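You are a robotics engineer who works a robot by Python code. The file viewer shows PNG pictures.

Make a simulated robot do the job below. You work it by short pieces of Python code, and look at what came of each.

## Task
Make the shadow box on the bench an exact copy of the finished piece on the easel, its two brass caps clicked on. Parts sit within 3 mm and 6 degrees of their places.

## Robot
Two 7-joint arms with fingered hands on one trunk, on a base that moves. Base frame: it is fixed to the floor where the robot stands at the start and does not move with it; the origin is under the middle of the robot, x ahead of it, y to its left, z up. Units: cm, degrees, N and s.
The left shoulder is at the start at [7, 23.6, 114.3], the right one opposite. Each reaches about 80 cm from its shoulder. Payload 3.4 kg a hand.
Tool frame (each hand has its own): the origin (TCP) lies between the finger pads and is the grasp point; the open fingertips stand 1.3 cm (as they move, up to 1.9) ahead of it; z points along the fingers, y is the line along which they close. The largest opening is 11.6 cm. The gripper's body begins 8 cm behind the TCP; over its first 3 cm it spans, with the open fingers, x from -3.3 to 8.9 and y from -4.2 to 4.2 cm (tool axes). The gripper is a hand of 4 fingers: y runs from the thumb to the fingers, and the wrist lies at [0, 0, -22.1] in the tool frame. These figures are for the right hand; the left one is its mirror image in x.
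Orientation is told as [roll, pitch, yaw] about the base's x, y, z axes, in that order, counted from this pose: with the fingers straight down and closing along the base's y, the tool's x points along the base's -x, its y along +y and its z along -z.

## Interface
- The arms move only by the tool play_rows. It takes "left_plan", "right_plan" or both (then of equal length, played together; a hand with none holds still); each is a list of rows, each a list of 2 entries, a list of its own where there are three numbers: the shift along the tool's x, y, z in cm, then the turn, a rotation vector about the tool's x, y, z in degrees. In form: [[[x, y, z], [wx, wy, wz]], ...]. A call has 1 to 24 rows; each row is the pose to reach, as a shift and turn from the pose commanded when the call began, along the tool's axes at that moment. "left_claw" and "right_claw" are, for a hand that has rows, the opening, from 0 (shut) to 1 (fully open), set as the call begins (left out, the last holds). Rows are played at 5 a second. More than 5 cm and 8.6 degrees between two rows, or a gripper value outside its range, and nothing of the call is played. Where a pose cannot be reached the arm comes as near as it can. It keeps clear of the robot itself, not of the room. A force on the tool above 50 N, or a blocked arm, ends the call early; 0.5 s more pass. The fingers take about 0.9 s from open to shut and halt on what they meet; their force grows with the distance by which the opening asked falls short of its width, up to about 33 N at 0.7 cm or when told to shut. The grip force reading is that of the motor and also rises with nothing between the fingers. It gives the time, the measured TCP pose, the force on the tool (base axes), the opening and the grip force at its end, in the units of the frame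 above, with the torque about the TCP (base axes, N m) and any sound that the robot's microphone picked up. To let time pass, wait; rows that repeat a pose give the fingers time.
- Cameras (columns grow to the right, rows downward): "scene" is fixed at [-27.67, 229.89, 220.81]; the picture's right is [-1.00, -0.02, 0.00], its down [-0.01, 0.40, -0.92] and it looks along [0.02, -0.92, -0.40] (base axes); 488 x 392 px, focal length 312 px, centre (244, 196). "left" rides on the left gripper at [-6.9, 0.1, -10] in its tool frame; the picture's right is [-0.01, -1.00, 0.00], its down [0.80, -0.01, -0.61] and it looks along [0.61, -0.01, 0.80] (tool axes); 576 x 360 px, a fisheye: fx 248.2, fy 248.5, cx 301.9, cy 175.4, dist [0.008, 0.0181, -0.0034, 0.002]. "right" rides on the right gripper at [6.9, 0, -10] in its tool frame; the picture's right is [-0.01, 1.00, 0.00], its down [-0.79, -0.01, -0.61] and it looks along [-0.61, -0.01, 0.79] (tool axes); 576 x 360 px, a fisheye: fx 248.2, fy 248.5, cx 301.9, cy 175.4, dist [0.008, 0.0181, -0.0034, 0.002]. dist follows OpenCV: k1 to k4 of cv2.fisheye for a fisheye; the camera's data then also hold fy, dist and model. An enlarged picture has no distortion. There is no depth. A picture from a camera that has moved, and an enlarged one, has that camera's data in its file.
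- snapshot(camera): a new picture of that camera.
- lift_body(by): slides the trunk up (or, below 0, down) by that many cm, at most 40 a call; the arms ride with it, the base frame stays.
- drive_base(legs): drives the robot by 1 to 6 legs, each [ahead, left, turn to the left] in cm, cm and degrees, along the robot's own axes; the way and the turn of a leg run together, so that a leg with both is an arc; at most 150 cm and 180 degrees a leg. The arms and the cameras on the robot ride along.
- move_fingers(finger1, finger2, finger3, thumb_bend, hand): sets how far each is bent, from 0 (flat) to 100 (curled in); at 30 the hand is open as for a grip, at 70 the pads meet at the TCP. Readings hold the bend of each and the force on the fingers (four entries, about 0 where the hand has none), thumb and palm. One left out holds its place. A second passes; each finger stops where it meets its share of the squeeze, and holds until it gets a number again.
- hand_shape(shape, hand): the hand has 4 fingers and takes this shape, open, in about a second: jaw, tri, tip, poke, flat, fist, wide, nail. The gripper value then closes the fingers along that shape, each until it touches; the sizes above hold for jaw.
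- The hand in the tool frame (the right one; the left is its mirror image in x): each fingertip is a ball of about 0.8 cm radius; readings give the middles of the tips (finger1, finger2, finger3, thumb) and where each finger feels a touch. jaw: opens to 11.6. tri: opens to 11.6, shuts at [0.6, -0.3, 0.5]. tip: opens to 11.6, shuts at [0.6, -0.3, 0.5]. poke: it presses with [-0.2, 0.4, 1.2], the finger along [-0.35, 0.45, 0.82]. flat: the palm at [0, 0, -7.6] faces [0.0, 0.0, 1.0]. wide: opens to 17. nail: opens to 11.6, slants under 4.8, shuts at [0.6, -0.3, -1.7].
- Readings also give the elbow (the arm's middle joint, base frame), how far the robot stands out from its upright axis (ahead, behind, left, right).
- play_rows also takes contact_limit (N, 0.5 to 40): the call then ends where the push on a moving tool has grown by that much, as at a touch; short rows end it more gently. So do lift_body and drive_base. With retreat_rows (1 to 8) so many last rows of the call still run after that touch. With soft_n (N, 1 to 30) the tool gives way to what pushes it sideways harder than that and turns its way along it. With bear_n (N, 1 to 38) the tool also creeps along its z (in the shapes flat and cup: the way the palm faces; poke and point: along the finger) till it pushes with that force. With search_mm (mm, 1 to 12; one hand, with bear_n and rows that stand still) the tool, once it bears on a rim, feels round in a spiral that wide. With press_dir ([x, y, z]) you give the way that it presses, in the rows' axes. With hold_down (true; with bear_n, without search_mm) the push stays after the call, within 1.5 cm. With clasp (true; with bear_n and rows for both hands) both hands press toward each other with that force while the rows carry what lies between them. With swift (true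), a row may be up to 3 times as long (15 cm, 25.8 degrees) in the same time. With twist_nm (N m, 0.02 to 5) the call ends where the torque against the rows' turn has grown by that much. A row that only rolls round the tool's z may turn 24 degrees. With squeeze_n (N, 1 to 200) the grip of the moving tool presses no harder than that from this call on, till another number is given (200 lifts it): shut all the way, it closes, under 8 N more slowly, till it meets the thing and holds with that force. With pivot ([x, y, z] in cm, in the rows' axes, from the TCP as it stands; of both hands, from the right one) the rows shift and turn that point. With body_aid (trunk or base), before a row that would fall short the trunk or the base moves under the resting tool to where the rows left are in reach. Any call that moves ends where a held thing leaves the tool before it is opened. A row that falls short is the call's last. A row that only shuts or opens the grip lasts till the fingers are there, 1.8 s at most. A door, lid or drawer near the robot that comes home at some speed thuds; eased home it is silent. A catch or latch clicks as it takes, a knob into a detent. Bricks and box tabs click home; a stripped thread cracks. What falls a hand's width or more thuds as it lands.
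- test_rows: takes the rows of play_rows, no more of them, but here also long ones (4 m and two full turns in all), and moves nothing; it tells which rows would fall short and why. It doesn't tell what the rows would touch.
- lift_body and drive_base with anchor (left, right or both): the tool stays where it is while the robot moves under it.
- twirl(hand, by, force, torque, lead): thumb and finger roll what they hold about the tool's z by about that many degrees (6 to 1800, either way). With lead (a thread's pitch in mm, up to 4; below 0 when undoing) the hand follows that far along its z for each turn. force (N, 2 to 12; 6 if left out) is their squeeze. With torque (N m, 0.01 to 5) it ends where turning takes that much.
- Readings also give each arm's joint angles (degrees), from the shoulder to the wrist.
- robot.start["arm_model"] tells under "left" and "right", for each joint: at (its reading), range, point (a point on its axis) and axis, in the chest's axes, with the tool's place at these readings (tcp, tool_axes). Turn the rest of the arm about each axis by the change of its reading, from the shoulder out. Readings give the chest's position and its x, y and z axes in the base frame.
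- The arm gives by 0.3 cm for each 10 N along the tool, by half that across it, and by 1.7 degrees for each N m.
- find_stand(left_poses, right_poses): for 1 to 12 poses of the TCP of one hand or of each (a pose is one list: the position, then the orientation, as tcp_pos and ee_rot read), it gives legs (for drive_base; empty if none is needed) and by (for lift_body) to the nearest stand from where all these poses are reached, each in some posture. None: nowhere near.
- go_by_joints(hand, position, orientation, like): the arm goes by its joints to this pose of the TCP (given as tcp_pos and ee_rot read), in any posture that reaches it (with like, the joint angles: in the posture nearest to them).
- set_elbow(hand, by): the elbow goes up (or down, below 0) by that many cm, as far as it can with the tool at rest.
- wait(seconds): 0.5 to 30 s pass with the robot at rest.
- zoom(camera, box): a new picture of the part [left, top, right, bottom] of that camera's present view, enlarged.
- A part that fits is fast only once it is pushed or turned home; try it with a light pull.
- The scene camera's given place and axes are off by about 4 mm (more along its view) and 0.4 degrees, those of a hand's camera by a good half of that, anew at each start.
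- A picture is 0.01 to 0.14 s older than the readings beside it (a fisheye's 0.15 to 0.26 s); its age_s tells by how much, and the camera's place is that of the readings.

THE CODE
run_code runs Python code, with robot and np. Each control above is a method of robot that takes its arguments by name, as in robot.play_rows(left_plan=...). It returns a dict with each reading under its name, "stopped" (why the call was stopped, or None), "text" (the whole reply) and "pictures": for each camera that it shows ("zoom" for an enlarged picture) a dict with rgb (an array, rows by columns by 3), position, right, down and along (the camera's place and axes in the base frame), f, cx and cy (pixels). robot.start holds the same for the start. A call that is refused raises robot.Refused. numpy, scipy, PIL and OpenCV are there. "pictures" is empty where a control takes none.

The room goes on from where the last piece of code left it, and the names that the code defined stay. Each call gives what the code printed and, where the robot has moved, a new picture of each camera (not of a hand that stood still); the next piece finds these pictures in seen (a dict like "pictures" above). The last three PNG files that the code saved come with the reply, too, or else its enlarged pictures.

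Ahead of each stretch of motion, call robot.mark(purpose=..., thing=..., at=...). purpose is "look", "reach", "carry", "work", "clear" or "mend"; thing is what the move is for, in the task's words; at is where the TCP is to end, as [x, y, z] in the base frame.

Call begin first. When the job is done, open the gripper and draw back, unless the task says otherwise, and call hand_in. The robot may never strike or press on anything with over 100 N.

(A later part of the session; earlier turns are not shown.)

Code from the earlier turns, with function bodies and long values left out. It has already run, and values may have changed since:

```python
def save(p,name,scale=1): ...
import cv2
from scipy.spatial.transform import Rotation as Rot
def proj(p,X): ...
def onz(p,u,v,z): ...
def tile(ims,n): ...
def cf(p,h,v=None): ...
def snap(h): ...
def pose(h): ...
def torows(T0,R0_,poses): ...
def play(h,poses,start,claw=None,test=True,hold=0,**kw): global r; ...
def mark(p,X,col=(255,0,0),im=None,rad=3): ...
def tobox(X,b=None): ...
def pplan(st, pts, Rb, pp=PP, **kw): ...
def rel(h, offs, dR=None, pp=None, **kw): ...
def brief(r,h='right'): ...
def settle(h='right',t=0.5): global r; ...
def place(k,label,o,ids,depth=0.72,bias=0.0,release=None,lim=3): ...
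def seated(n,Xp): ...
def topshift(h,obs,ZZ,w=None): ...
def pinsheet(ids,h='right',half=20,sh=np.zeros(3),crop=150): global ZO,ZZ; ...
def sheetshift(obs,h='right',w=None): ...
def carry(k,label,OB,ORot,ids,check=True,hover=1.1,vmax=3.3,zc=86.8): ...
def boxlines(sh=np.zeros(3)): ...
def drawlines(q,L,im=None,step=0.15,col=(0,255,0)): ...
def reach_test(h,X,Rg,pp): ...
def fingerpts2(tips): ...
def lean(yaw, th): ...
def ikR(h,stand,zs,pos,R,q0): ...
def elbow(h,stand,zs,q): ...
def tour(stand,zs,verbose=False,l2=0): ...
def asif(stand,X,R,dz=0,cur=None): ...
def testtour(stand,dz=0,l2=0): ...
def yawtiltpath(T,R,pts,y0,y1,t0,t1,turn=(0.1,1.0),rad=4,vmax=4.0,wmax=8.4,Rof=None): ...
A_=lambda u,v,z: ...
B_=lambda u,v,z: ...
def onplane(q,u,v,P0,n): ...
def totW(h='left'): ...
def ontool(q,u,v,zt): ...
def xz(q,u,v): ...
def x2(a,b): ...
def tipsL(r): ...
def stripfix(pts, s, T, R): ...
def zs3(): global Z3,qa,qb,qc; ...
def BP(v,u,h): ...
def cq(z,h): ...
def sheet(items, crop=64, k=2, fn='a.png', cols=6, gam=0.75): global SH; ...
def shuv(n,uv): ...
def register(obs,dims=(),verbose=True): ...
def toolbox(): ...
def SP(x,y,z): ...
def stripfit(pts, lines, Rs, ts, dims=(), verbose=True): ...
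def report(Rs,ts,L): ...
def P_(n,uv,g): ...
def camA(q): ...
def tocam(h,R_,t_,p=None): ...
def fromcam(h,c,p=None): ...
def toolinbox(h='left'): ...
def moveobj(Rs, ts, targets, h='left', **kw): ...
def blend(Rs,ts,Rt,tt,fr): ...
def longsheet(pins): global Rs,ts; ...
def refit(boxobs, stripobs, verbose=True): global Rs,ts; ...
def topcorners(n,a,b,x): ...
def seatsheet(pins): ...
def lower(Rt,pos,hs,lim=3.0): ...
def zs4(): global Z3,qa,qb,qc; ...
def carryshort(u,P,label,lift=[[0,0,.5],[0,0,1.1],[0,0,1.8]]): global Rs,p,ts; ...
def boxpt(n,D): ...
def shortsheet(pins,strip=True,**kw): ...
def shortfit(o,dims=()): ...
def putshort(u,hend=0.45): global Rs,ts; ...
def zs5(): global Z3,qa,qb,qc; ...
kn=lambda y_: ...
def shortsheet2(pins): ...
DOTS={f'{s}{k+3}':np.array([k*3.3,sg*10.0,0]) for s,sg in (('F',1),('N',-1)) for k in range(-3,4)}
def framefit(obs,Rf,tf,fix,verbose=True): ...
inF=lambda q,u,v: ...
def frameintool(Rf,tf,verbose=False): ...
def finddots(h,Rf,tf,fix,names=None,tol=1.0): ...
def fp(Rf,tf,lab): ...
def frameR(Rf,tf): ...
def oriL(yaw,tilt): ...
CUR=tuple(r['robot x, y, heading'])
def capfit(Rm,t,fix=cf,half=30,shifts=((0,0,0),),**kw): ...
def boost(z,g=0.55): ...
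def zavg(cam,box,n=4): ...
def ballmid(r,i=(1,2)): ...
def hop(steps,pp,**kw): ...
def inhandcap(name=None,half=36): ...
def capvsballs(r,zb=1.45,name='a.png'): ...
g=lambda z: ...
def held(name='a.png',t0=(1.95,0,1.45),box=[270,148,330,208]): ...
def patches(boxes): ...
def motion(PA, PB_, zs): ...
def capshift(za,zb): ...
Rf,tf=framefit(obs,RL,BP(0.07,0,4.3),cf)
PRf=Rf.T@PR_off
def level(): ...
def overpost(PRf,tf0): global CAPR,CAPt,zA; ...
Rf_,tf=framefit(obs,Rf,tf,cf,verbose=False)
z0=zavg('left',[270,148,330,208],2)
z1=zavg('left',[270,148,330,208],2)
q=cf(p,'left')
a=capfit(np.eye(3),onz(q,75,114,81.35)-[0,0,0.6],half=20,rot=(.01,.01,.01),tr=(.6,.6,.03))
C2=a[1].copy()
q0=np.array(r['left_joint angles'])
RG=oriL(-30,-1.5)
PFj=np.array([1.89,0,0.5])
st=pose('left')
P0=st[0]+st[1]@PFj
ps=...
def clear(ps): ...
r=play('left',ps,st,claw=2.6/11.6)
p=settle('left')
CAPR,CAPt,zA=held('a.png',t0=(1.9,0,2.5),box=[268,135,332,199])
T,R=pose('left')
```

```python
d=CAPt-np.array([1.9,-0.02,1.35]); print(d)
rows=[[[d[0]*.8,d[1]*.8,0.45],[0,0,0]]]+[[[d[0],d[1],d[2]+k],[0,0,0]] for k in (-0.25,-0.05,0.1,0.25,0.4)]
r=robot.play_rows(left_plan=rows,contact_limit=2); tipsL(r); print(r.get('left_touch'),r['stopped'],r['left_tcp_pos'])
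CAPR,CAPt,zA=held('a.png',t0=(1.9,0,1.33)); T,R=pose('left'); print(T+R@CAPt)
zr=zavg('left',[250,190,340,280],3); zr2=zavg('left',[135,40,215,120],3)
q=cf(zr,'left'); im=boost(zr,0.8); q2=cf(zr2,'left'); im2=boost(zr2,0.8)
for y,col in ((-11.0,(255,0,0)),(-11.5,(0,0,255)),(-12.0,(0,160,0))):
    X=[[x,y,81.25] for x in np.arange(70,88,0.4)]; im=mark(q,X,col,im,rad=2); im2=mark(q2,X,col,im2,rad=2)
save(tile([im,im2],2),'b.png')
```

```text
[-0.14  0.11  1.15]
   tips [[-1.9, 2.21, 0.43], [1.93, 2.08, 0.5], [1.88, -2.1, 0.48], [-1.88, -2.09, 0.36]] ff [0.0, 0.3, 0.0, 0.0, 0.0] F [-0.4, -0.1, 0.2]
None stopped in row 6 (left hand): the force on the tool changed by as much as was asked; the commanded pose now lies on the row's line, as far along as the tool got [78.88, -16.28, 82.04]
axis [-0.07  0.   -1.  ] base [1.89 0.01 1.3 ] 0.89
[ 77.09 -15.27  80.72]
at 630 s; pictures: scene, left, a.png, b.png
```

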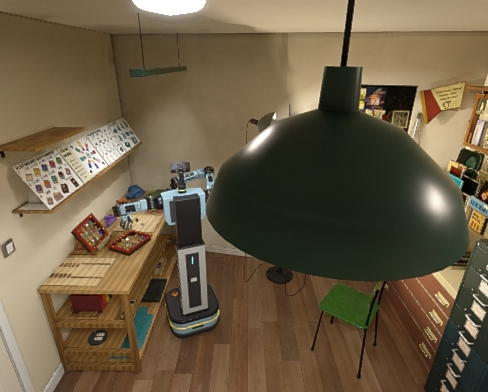

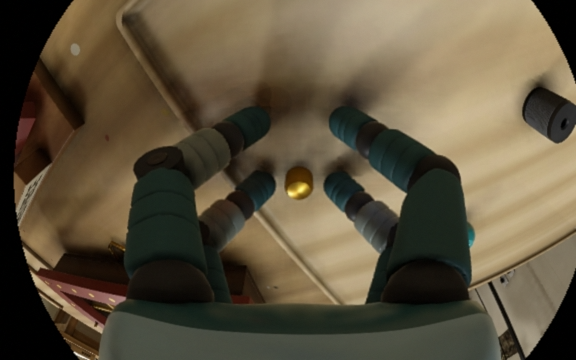

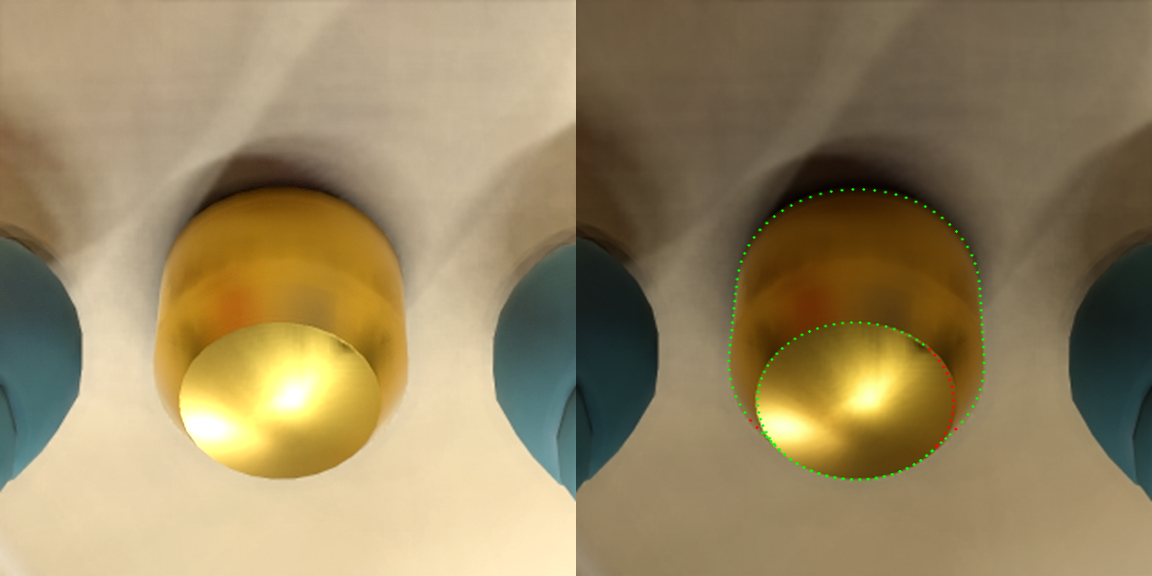

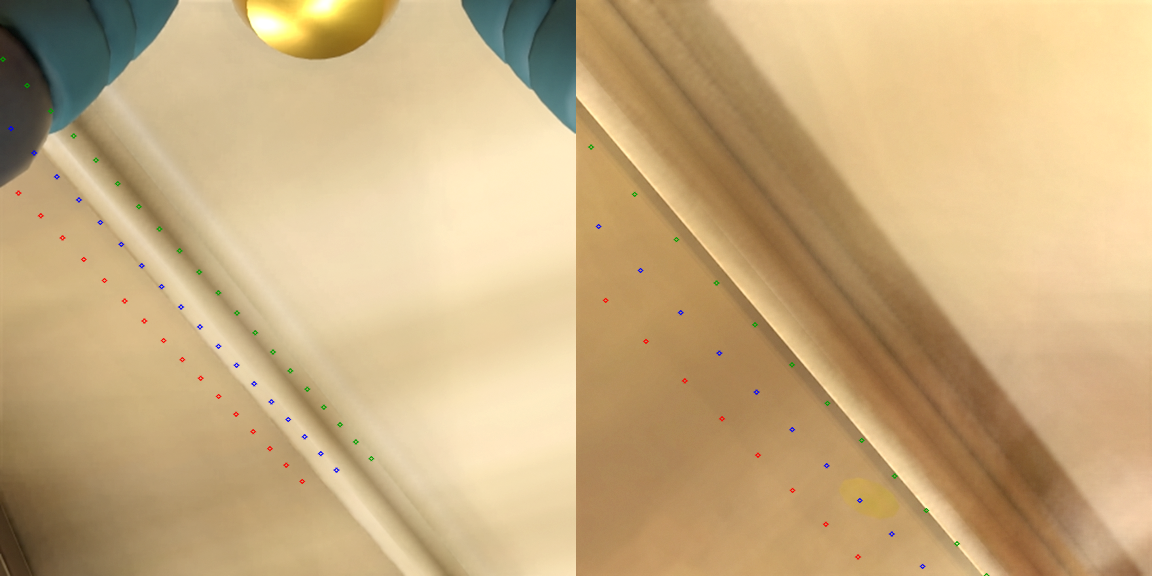

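```python
def rimline(zs,y0):
    P=[]
    for z in zs:
        q=cf(z,'left'); g=cv2.GaussianBlur(z['rgb'].astype(np.float32).mean(2),(0,0),1.2)
        for x in np.arange(70,87,0.25):
            ys=y0(x)+np.arange(-0.2,0.2,0.01); uv=proj(q,np.stack([0*ys+x,ys,0*ys+81.25],1))
            if uv.min()<5 or uv.max()>570: continue
            v=cv2.remap(g,uv[:,0].astype(np.float32)[None],uv[:,1].astype(np.float32)[None],cv2.INTER_LINEAR)[0]; dv=np.diff(v); k=np.argmin(dv)
            if dv[k]<-2.0: P.append((x,ys[k]+0.005))
    P=np.array(P); c=np.polyfit(P[:,0]-77,P[:,1],1); e=P[:,1]-np.polyval(c,P[:,0]-77); P=P[abs(e)<0.06]; c=np.polyfit(P[:,0]-77,P[:,1],1); return c,len(P),P[:,0].min(),P[:,0].max()
cr=rimline([zr,zr2],lambda x:-11.3-0.057*(x-70)); print(cr, cf(zr,'left')['position'])
C2=T+R@CAPt
r=robot.play_rows(left_plan=[[[0,0,0.04],[0,0,0]]]*3,bear_n=2.5); tipsL(r); print(r.get('left_touch'),r['left_tcp_pos'])
r=robot.play_rows(left_plan=[[[0,0,0],[0,0,0]]]*4,left_claw=0.5/11.6,squeeze_n=8); brief(r,'left'); tipsL(r); print(r.get('left_touch'),r['left_tcp_pos'],r.get('left_mean force'))
CAPR,CAPt,zA=held('a.png',t0=(1.9,0,1.3)); T,R=pose('left'); print(T+R@CAPt)
```

```text
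(array([ -0.05, -11.64]), 40, np.float64(70.0), np.float64(86.75)) [ 84.31 -19.56  92.1 ]
   tips [[-1.9, 2.21, 0.43], [1.89, 2.14, 0.37], [1.88, -2.07, 0.39], [-1.88, -2.09, 0.36]] ff [0.0, 1.6, 1.2, 0.0, 0.0] F [-0.4, -0.3, 2.6]
[None, [2.28, 2.28, 1.35], [2.28, -2.24, 1.44], None] [78.89, -16.32, 82.01]
t 636.8 ok  F [0.4, -0.4, 0.1] w 1.55 tips [-1.8, 0.46, 0.1] [-1.88, -0.79, 0.19] bend [72.0, 67.0, 67.0, 66.0] ff [0.0, 5.4, 5.4, 0.0, 0.0] q7 -39.2
   tips [[-1.8, 0.46, 0.1], [1.93, 1.27, 0.3], [1.93, -1.44, 0.34], [-1.88, -0.79, 0.19]] ff [0.0, 5.4, 5.4, 0.0, 0.0] F [0.4, -0.4, 0.1]
[None, [1.96, 0.82, 0.37], [2.02, -0.86, 0.4], None] [79.01, -16.4, 81.95] [0.18, -0.07, 0.32]
axis [-0.07  0.   -1.  ] base [ 1.99 -0.03  1.15] 0.79
[ 77.08 -15.42  80.72]
at 639 s; pictures: scene, left, a.png
```

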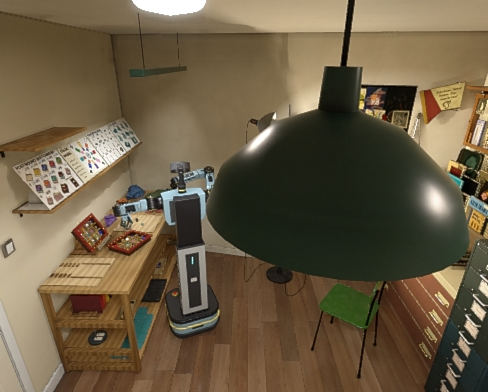

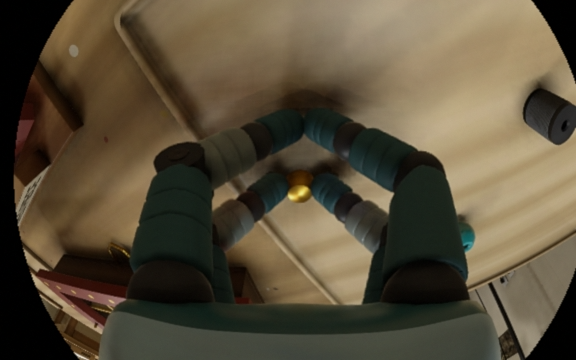

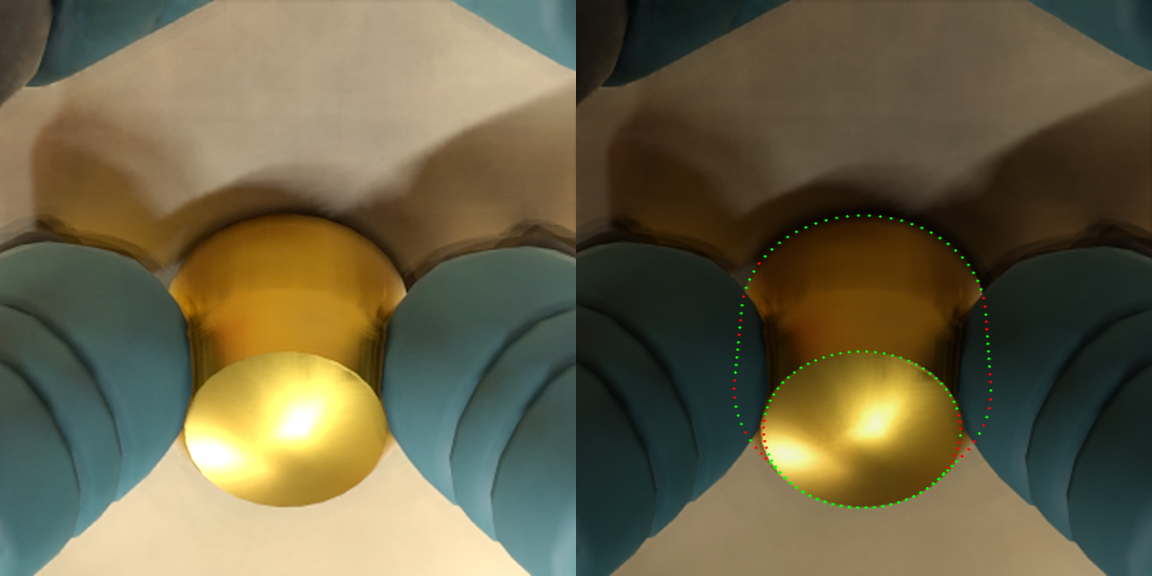

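```python
robot.mark(purpose='carry',thing='second brass cap',at=[float(x) for x in T+[0.17,3.45,0.3]])
D=np.array([0.17,3.45,0])
r=rel('left',[[0,0,0.2],[0,0,0.6],D*0.15+[0,0,1.0],D*0.45+[0,0,1.15],D*0.8+[0,0,1.15],D+[0,0,1.0],D+[0,0,0.8]],hold=1); brief(r,'left'); tipsL(r); print(r.get('left_touch'),r['left_tcp_pos'])
CAPR,CAPt,zA=held('a.png',t0=(1.99,0,1.3)); T,R=pose('left'); Cb=T+R@CAPt; print(Cb)
zr=zavg('left',[290,190,370,270],2); zr2=zavg('left',[170,40,260,130],2); zr3=zavg('left',[250,120,310,180],2)
cr2=rimline([zr,zr2,zr3],lambda x:-11.64-0.05*(x-77)); print(cr2,'rim centre - cap y',np.polyval(cr2[0],Cb[0]-77)-0.2-Cb[1], cf(zr,'left')['position'])
save(tile([boost(z,0.8) for z in (zr,zr2,zr3)],3),'b.png')
```

```text
t 641.2 ok  F [0.9, -1.0, -0.1] w 1.55 tips [-1.8, 0.46, 0.1] [-1.88, -0.79, 0.19] bend [72.0, 67.0, 67.0, 66.0] ff [0.0, 5.2, 5.0, 0.1, 0.0] q7 -38.9
   tips [[-1.8, 0.46, 0.1], [1.93, 1.27, 0.3], [1.93, -1.44, 0.34], [-1.88, -0.79, 0.19]] ff [0.0, 5.2, 5.0, 0.1, 0.0] F [0.9, -1.0, -0.1]
[None, [2.03, 0.66, 0.37], [2.02, -0.77, 0.4], None] [78.99, -12.88, 82.69]
axis [-0.06 -0.02 -1.  ] base [ 1.98 -0.    1.14] 0.88
[ 77.31 -11.83  81.57]
(array([ -0.05, -11.64]), 48, np.float64(70.0), np.float64(86.25)) rim centre - cap y -0.022452499000559456 [ 84.62 -16.14  92.8 ]
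at 644 s; pictures: scene, left, a.png, b.png
```

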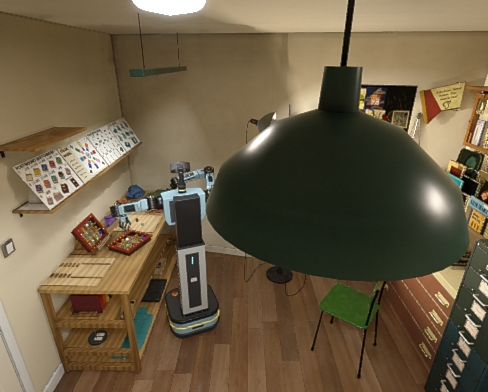

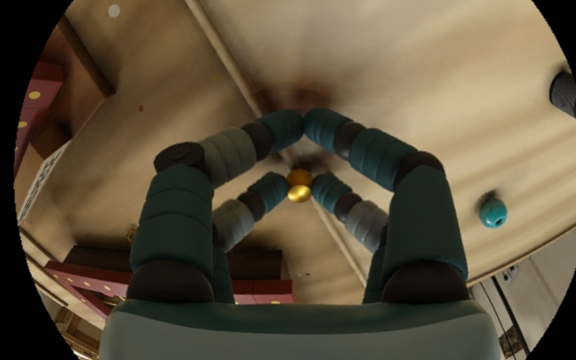

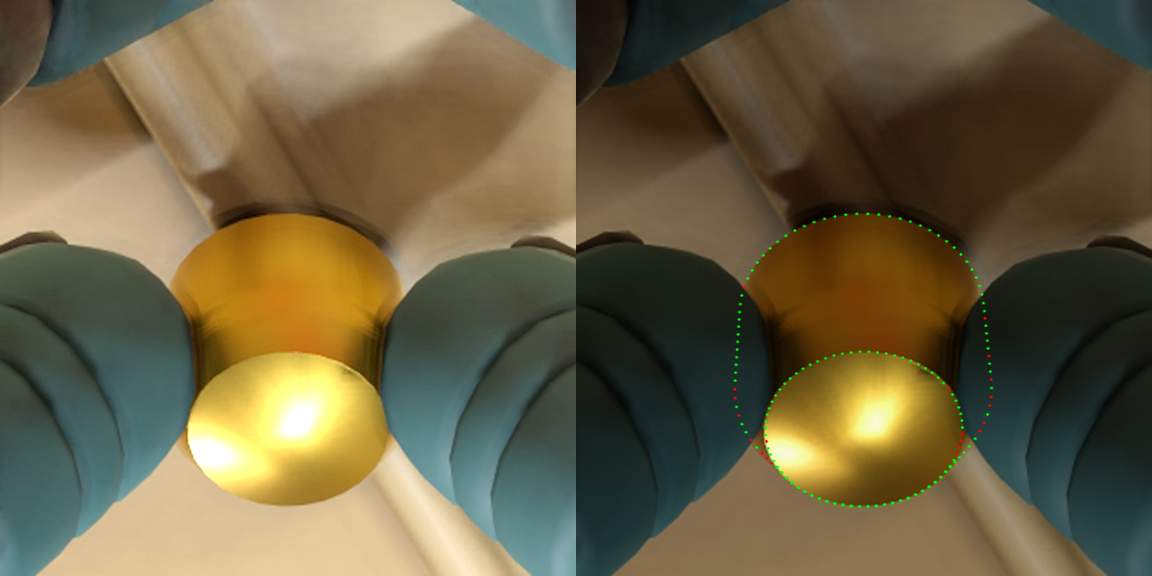

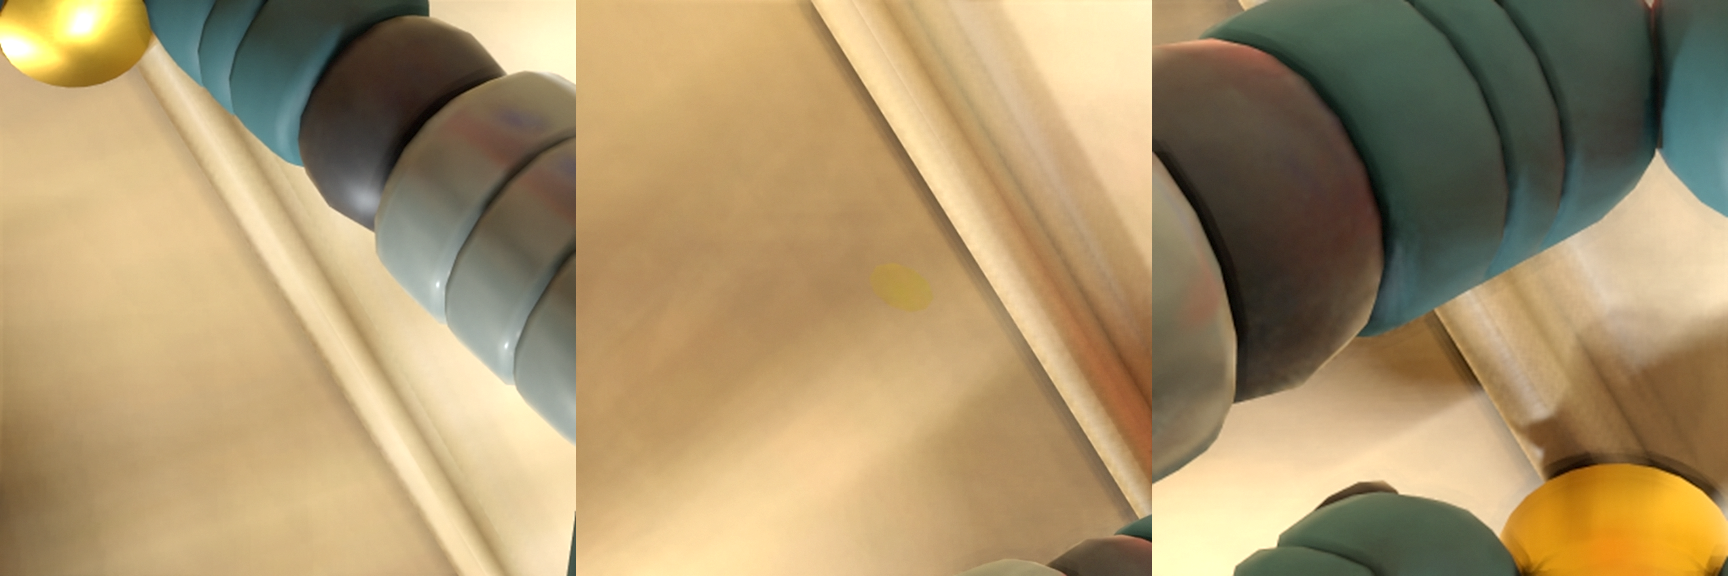

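```python
z0=zA; T,R=pose('left'); dn=(R.T@[0,0,-1]).tolist()
r=robot.play_rows(left_plan=[[(np.array(dn)*0.25).tolist(),[0,0,0]]]*7,bear_n=8,press_dir=dn); brief(r,'left'); tipsL(r); print(r.get('left_touch'),r['left_tcp_pos'])
CAPR,CAPt,zA=held('a.png',t0=(1.99,0,1.0)); T,R=pose('left'); print(T+R@CAPt); print(capshift(z0,zA))
```

```text
t 647.8 ok  F [2.3, -0.6, 6.7] w 1.56 tips [-1.8, 0.46, 0.1] [-1.88, -0.79, 0.19] bend [72.0, 67.0, 67.0, 66.0] ff [0.0, 6.9, 7.0, 0.1, 0.0] q7 -39.2
   tips [[-1.8, 0.46, 0.1], [1.93, 1.27, 0.3], [1.82, -1.26, 0.29], [-1.88, -0.79, 0.19]] ff [0.0, 6.9, 7.0, 0.1, 0.0] F [2.3, -0.6, 6.7]
[None, [1.95, 0.75, 0.36], [1.99, -0.83, 0.3], None] [79.06, -12.83, 82.17]
axis [-0.06  0.   -1.  ] base [ 1.98 -0.04  0.75] 0.8
[ 77.36 -11.91  81.44]
[(np.float64(211.9), np.float64(157.0)), (np.float64(503.9), np.float64(481.9))]
at 650 s; pictures: scene, left, a.png
```

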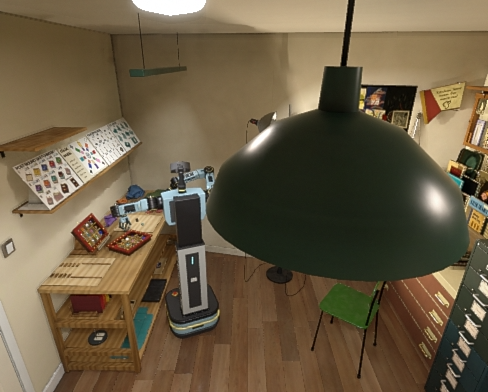

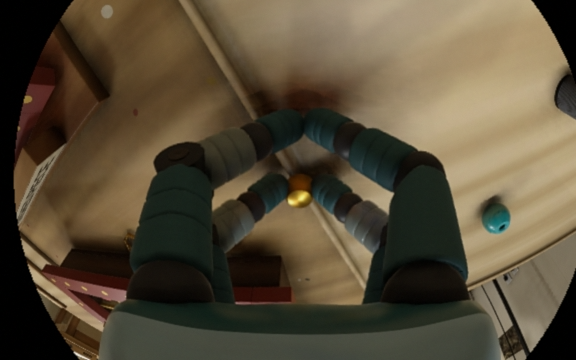

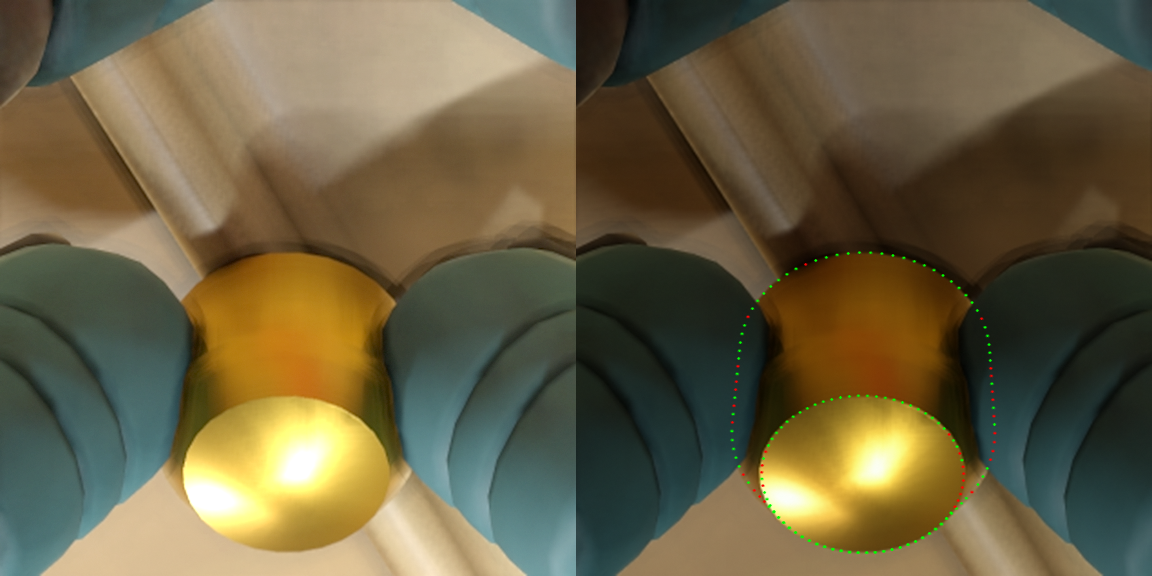

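```python
PL0=tf+Rf@(DOTS['hL']+(PRf-DOTS['hR'])); print(PL0,BP(0,12.99,4.92))
robot.mark(purpose='carry',thing='second brass cap',at=[float(x) for x in PL0-[0,0,0.4]-R@CAPt])
r=rel('left',[[0,0,0.3],[0,0,0.8],[0,0,1.4]]); brief(r,'left'); tipsL(r); print(r.get('left_touch'))
assert r['stopped'] is None and min(r['left_finger forces'][1:3])>3
r=robot.lift_body(by=5.0); brief(r,'left'); tipsL(r); print(r.get('left_touch'))
CAPR,CAPt,zA=held('a.png',t0=(1.98,0,0.8),box=[270,152,330,212]); T,R=pose('left'); print(T+R@CAPt)
st=(T,R); P0=T+R@CAPt
ps=pplan(st,[np.r_[PL0[:2],87.6]],R,pp=CAPt,vmax=3.2); print(len(ps)); print(robot.test_rows(left_plan=torows(T,R,ps))['text'])
```

```text
[71.73 21.52 85.92] [71.72 21.79 85.63]
t 651.3 ok  F [0.2, 0.3, -0.9] w 1.55 tips [-1.8, 0.46, 0.1] [-1.88, -0.79, 0.19] bend [72.0, 67.0, 67.0, 66.0] ff [0.1, 5.2, 5.2, 0.0, 0.0] q7 -38.9
   tips [[-1.8, 0.46, 0.1], [1.93, 1.27, 0.3], [1.82, -1.26, 0.29], [-1.88, -0.79, 0.19]] ff [0.1, 5.2, 5.2, 0.0, 0.0] F [0.2, 0.3, -0.9]
[None, [2.05, 0.77, 0.28], [1.96, -0.87, 0.29], None]
t 652.8 ok  F [0.2, 0.6, -0.7] w 1.55 tips [-1.8, 0.46, 0.1] [-1.88, -0.79, 0.19] bend [72.0, 67.0, 67.0, 66.0] ff [0.0, 5.2, 5.3, 0.0, 0.0] q7 -38.7
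   tips [[-1.8, 0.46, 0.1], [1.93, 1.27, 0.3], [1.82, -1.26, 0.29], [-1.88, -0.79, 0.19]] ff [0.0, 5.2, 5.3, 0.0, 0.0] F [0.2, 0.6, -0.7]
[None, [2.03, 0.9, 0.38], [2.04, -0.82, 0.25], None]
axis [-0.05  0.   -1.  ] base [ 2.05 -0.08  0.88] 0.83
[ 77.23 -11.95  87.3 ]
14
every row is in reach
left fingertips at the last pose, as now bent (base frame): [[75.5, 20.1, 88.4], [72.6, 22.7, 88.1], [71.3, 20.5, 88.1], [74.8, 18.9, 88.3]]
at 655 s; pictures: scene, right, left, a.png
```

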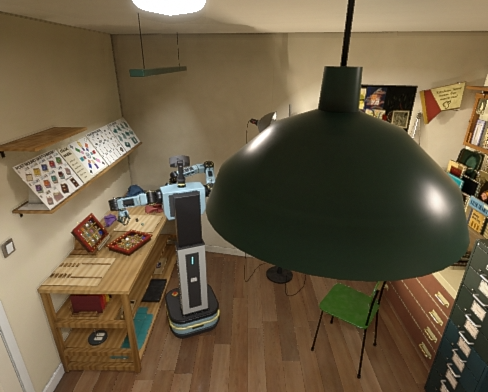

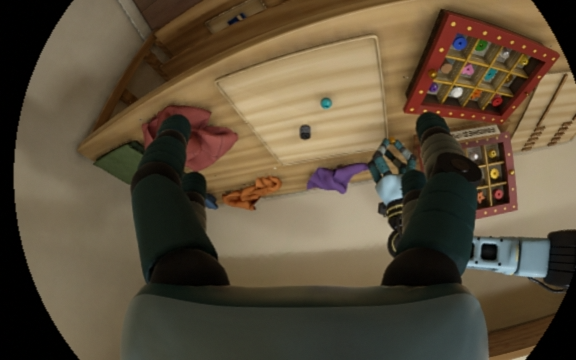

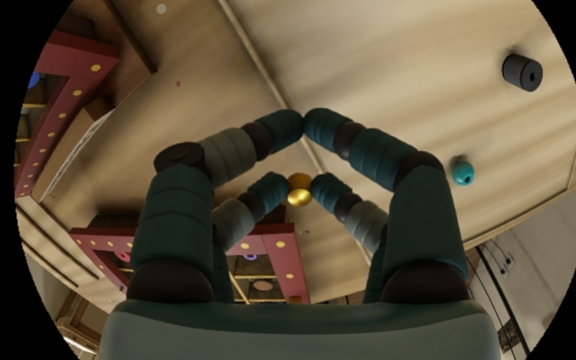

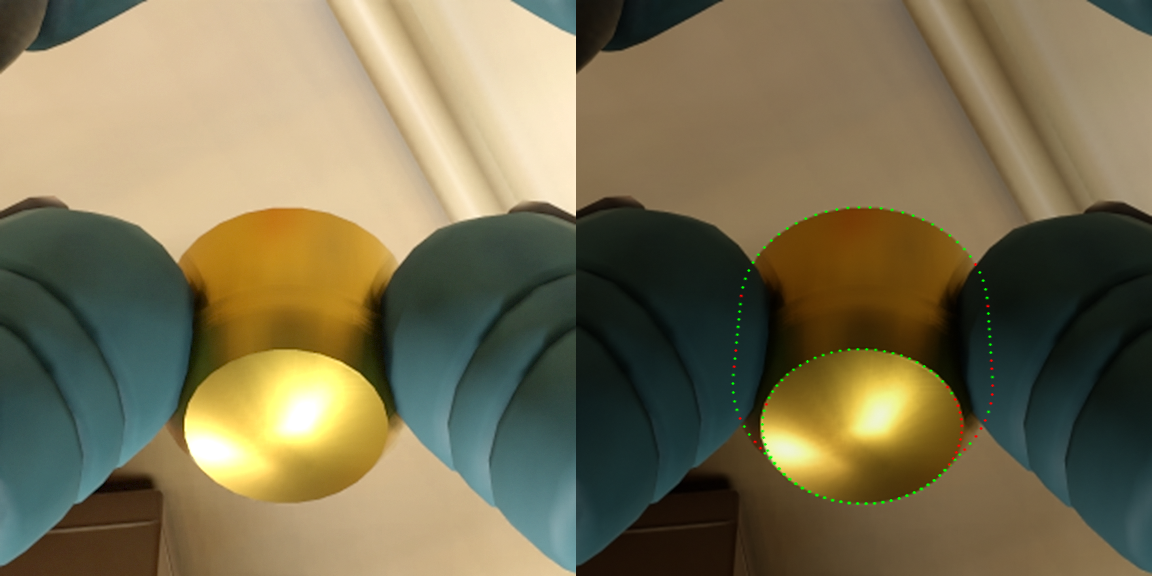

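```python
r=play('left',ps,st); brief(r,'left'); tipsL(r); print(r.get('left_touch'))
p=settle('left')
CAPR,CAPt,zA=held('b.png',t0=(2.0,-0.05,0.83),box=[270,152,330,212]); T,R=pose('left'); print(T+R@CAPt,level())
obs=finddots('left',Rf,tf,cf); print(list(obs))
Rf2,tf2=framefit(obs,Rf,tf,cf); print(tf2,Rf2[:,2],'hole',tf2+Rf2@DOTS['hL'])
z2=zavg('left',[265,135,335,205],2); save(mark(cf(z2,'left'),[tf2+Rf2@DOTS['hL']],im=boost(z2,0.7),col=(0,0,255)),'a.png')
```

```text
t 660.3 ok  F [0.0, 0.3, -0.4] w 1.54 tips [-1.8, 0.46, 0.1] [-1.88, -0.79, 0.19] bend [72.0, 67.0, 67.0, 66.0] ff [0.0, 5.1, 5.0, 0.0, 0.1] q7 -64.7
   tips [[-1.8, 0.46, 0.1], [1.93, 1.27, 0.3], [1.82, -1.26, 0.29], [-1.88, -0.79, 0.19]] ff [0.0, 5.1, 5.0, 0.0, 0.1] F [0.0, 0.3, -0.4]
[None, [1.98, 0.68, 0.39], [2.01, -0.83, 0.29], None]
axis [-0.03  0.   -1.  ] base [ 2.06 -0.09  0.94] 0.83
[71.82 21.55 87.46] [ 0.16  1.04 -0.  ]
['l F2', 'l N0', 'l N1', 'l N2', 'l N6', 'l L1', 'l L2', 'l L3', 'l R2', 'l R3']
{'l F2': [0.3, 4.4], 'l N0': [1.5, -1.1], 'l N1': [1.3, -0.3], 'l N2': [0.6, -0.9], 'l N6': [-1.2, -0.2], 'l L1': [-0.8, -0.9], 'l L2': [-0.3, 1.3], 'l L3': [-0.7, -0.3], 'l R2': [-0.7, 1.0], 'l R3': [0.5, -1.1]}
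[66.84  9.67 85.12] [-0.  0. -1.] hole [71.9  21.63 85.13]
at 666 s; pictures: scene, left, b.png, a.png
```

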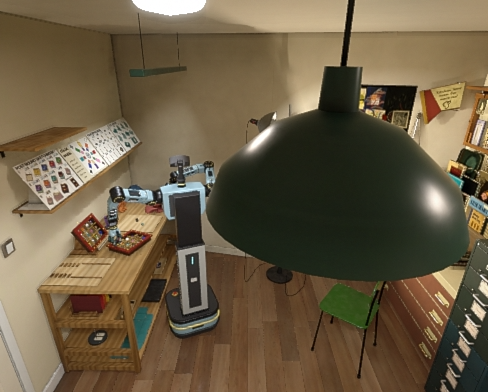

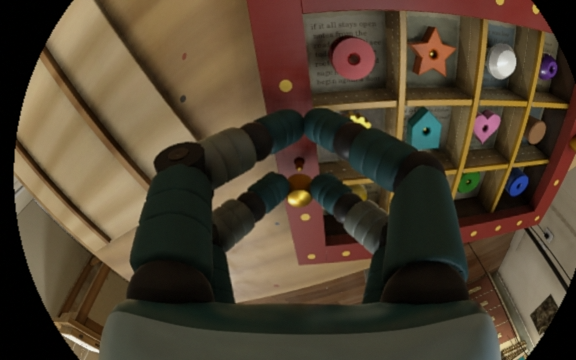

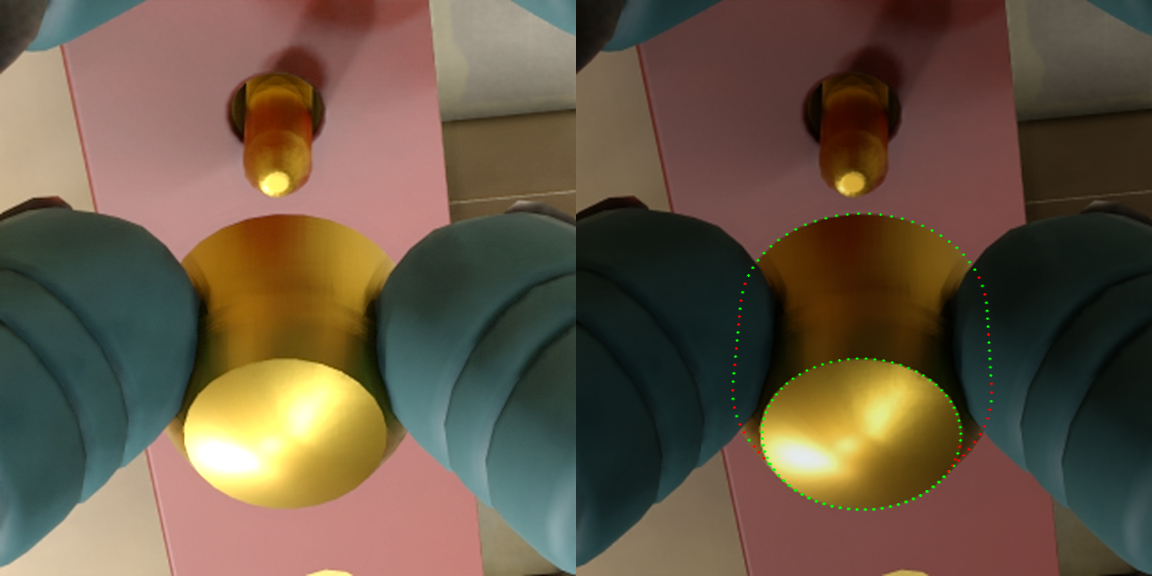

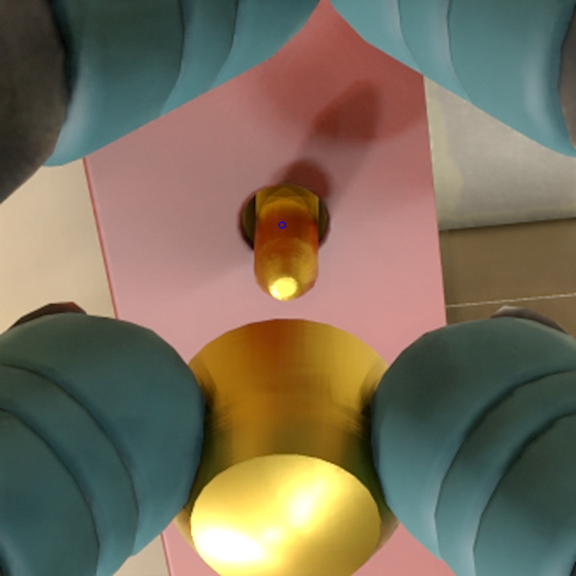

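```python
q=cf(z2,'left'); hole=tf2+Rf2@DOTS['hL']; tip=onz(q,284,288,hole[2]+0.75); print(tip,hole)
o=q['position']; cb=T+R@CAPt; cb=o+(cb-o)*(1+(0.88-CAPt[2])/(CAPt[2]+10)); CAPt=R.T@(cb-T); d=tip-cb; print(CAPt,d)
Rf,tf=Rf2,tf2; PLf=Rf.T@(tip-tf)
robot.mark(purpose='work',thing='second brass cap',at=[float(x) for x in T+d-[0,0,0.5]])
h=np.r_[d[:2],0]
r=rel('left',[h*0.7+[0,0,-0.55],h+[0,0,d[2]+0.45],h+[0,0,d[2]+0.1],h+[0,0,d[2]-0.2],h+[0,0,d[2]-0.45],h+[0,0,d[2]-0.7]],contact_limit=3,soft_n=2); brief(r,'left'); tipsL(r); print(r.get('left_touch'),r['stopped'])
CAPR,CAPt,zA=held('b.png',t0=CAPt,box=[270,152,330,212]); T,R=pose('left')
obs=finddots('left',Rf,tf,cf); Rf_,tf=framefit(obs,Rf,tf,cf,verbose=False); d=tf+Rf_@PLf-(T+R@CAPt); print(len(obs),'tip - cap base',d,'tilt',level())
```

```text
[71.82 21.66 85.88] [71.9  21.63 85.13]
[ 2.01 -0.09  0.88] [-0.04  0.13 -1.64]
t 668.1 STOP stopped in row 6 (left hand): the force on the tool changed by as much as was asked; the c F [1.1, -2.4, 0.5] w 1.51 tips [-1.8, 0.46, 0.1] [-1.88, -0.79, 0.19] bend [72.0, 67.0, 67.0, 66.0] ff [0.0, 5.2, 6.3, 0.0, 0.0] q7 -62.2
   tips [[-1.8, 0.46, 0.1], [1.93, 1.27, 0.3], [1.82, -1.26, 0.29], [-1.88, -0.79, 0.19]] ff [0.0, 5.2, 6.3, 0.0, 0.0] F [1.1, -2.4, 0.5]
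[None, [2.01, 0.68, 0.24], [1.99, -0.77, 0.31], None] stopped in row 6 (left hand): the force on the tool changed by as much as was asked; the commanded pose now lies on the row's line, as far along as the tool got
axis [-0.03  0.01 -1.  ] base [ 2.05 -0.08  0.94] 0.82
9 tip - cap base [-0.03  0.02  0.53] tilt [ 0.85  1.18 -0.  ]
at 673 s; pictures: scene, left, b.png
```

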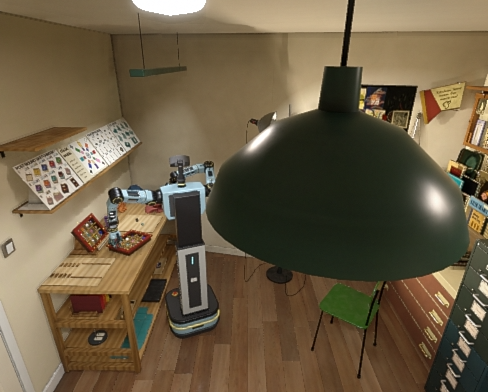

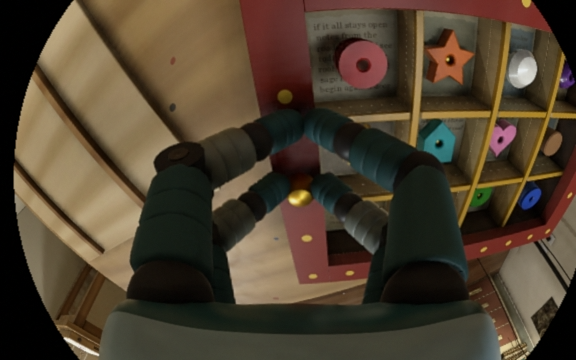

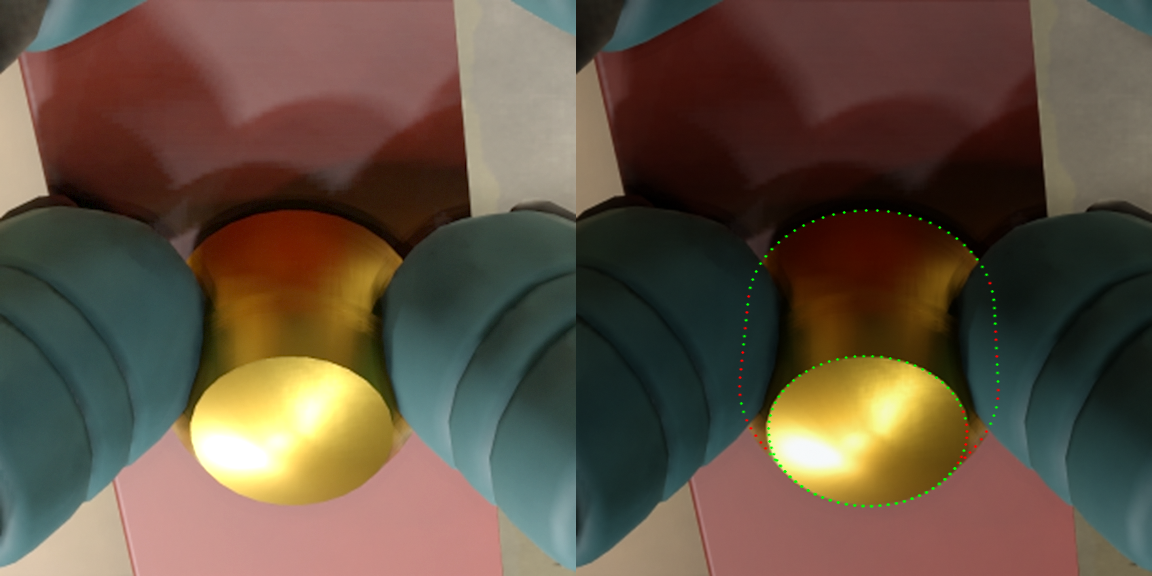

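```python
T,R=pose('left'); TOP=T+R@CAPt+[0,0,1.2]; tipw=tf+Rf_@PLf; TOP[:2]=(TOP[:2]+tipw[:2])/2; print(TOP)
PP2=np.array([1.9,0,1.3]); P0=T+R@PP2; RG=oriL(-30,0)
robot.mark(purpose='work',thing='second brass cap',at=[float(x) for x in TOP-RG@PP2])
rv=Rot.from_matrix(RG@R.T).as_rotvec(); ps=[(T,R),(T,R)]
for s,zf in ((0.2,0.35),(0.65,0.8),(1,1)):
    Rn=Rot.from_rotvec(rv*s).as_matrix()@R; X=P0+(TOP+[0,0,0.6]-P0)*np.array([s,s,zf]); ps.append((X-Rn@PP2,Rn))
r=play('left',ps,(T,R),claw=2.6/11.6); brief(r,'left')
CAPR,CAPt,zA=held('b.png',t0=(1.9,0,3.1),box=[268,130,332,194]); print(CAPt)
```

```text
[71.86 21.51 86.52]
t 676.8 ok  F [1.1, -0.9, 0.5] w 2.61 tips [-1.86, 1.99, 0.46] [-1.98, -2.02, 0.41] bend [62.0, 61.0, 61.0, 61.0] ff [0.0, 0.0, 0.1, 0.0, 0.0] q7 -66.6
axis [-0.04  0.01 -1.  ] base [ 1.85 -0.06  2.87] 0.9
[ 1.85 -0.06  2.87]
at 677 s; pictures: scene, left, b.png
```

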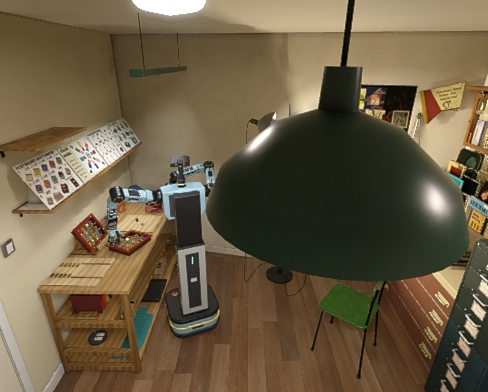

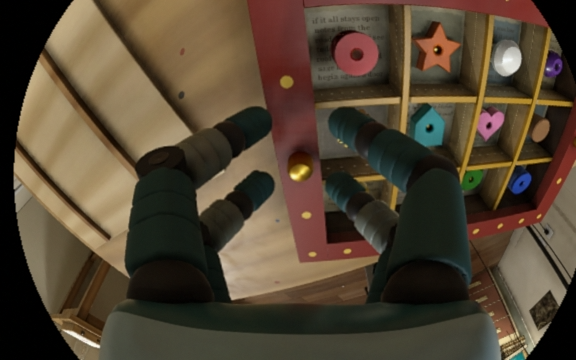

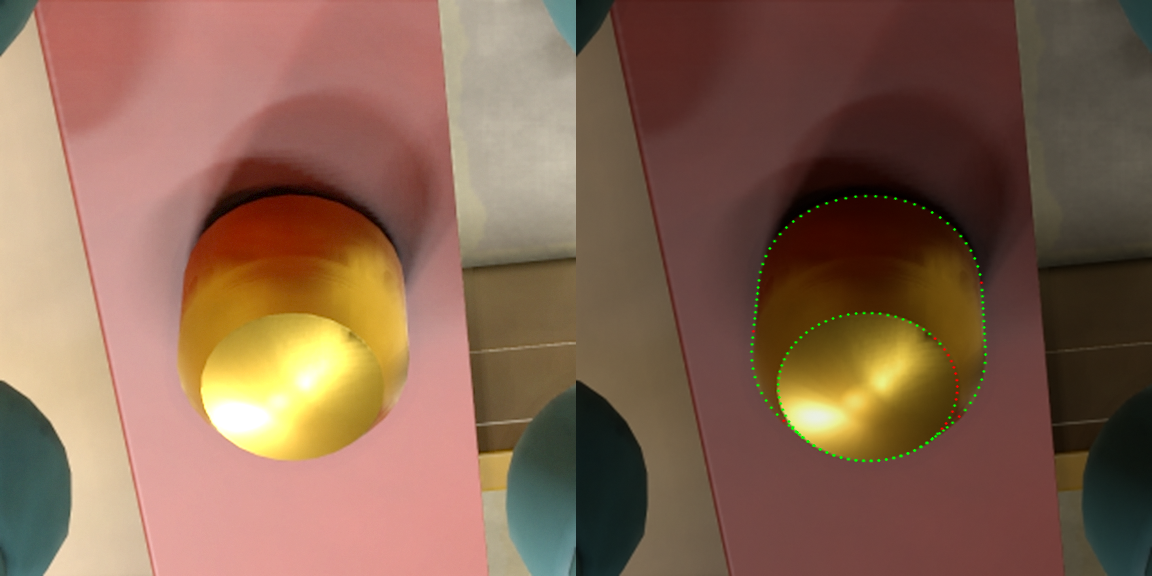

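```python
r=robot.play_rows(left_plan=[[[0,-0.04,0],[0,0,0]]]*2,left_claw=0.0,squeeze_n=200); brief(r,'left'); tipsL(r)
r=robot.play_rows(left_plan=[[[0,0,0.2],[0,0,0]]]+[[[0,0,0.35],[0,0,0]]]*9,bear_n=18); brief(r,'left'); tipsL(r); print(r.get('left_touch'),r['stopped'],r['left_tcp_pos'])
z2=zavg('left',[262,130,338,206],2); save(boost(z2,0.7),'a.png')
```

```text
t 678.5 ok  F [0.9, 0.0, -0.4] w 0.02 tips [-1.94, 0.52, 0.48] [-1.94, -0.32, 0.31] bend [71.0, 72.0, 72.0, 72.0] ff [0.0, 0.0, 0.0, 0.0, 0.0] q7 -66.4
   tips [[-1.94, 0.52, 0.48], [1.92, 0.46, 0.32], [1.88, -0.44, 0.39], [-1.94, -0.32, 0.31]] ff [0.0, 0.0, 0.0, 0.0, 0.0] F [0.9, 0.0, -0.4]
t 680.8 ok  F [2.1, 0.6, 17.6] w 0.02 tips [-1.94, 0.52, 0.48] [-1.94, -0.32, 0.31] bend [71.0, 72.0, 72.0, 72.0] ff [0.0, 0.1, 0.0, 0.0, 0.0] q7 -65.8
  >> heard: snap
   tips [[-1.94, 0.52, 0.48], [1.94, 0.35, 0.3], [1.88, -0.44, 0.39], [-1.94, -0.32, 0.31]] ff [0.0, 0.1, 0.0, 0.0, 0.0] F [2.1, 0.6, 17.6]
None None [73.42, 20.63, 87.59]
at 681 s; pictures: scene, left, a.png
```

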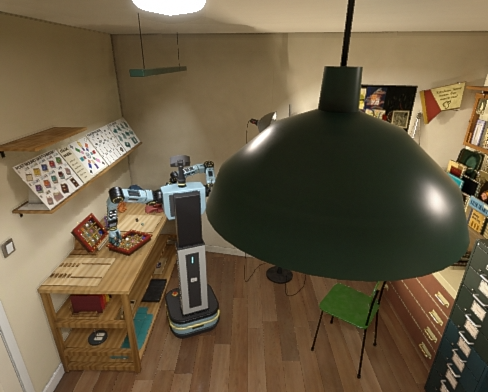

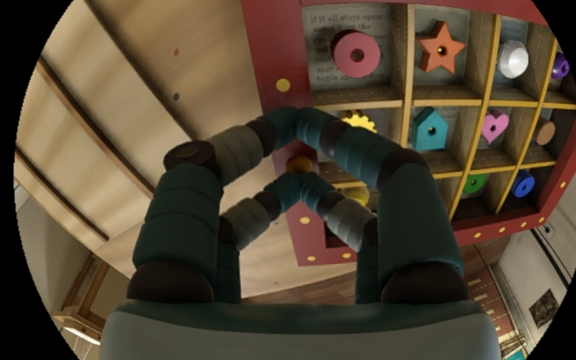

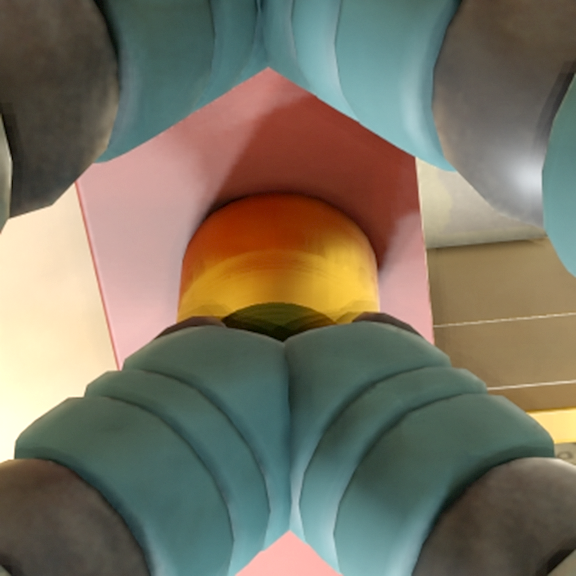

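```python
r=robot.play_rows(left_plan=[[[0,0,-0.4],[0,0,0]],[[0,0,-0.75],[0,0,0]]]); brief(r,'left'); print(r['left_tcp_pos'])
r=robot.play_rows(left_plan=[[[0,0,0],[0,0,0]],[[0,0,0.1],[0,0,0]],[[0,0,0.6],[0,0,0]],[[0,0,1.0],[0,0,0]],[[0,0,1.25],[0,0,0]]],left_claw=2.6/11.6,contact_limit=2); brief(r,'left'); tipsL(r); print(r.get('left_touch'),r['left_tcp_pos'])
CAPR,CAPt,zA=held('a.png',t0=(1.9,0,1.45)); T,R=pose('left')
obs=finddots('left',Rf,tf,cf); Rf_,tf=framefit(obs,Rf,tf,cf,verbose=False); print(len(obs),'frame hole in tool',R.T@(tf+Rf_@DOTS['hL']-T))
```

```text
t 682.1 ok  F [-0.4, 0.2, 0.2] w 0.02 tips [-1.94, 0.52, 0.48] [-1.94, -0.32, 0.31] bend [71.0, 72.0, 72.0, 72.0] ff [0.0, 0.0, 0.0, 0.0, 0.0] q7 -65.4
[73.25, 20.72, 87.77]
t 684.1 ok  F [0.5, -0.2, 0.2] w 2.48 tips [-1.93, 2.08, 0.47] [-1.87, -2.03, 0.5] bend [61.0, 61.0, 61.0, 62.0] ff [0.0, 0.0, 0.1, 0.0, 0.0] q7 -64.1
   tips [[-1.93, 2.08, 0.47], [1.9, 2.17, 0.52], [1.86, -2.05, 0.48], [-1.87, -2.03, 0.5]] ff [0.0, 0.0, 0.1, 0.0, 0.0] F [0.5, -0.2, 0.2]
None [73.47, 20.66, 86.39]
axis [-0.04 -0.   -1.  ] base [1.85 0.02 1.39] 0.88
8 frame hole in tool [1.84 0.05 1.55]
at 684 s; pictures: scene, left, a.png
```

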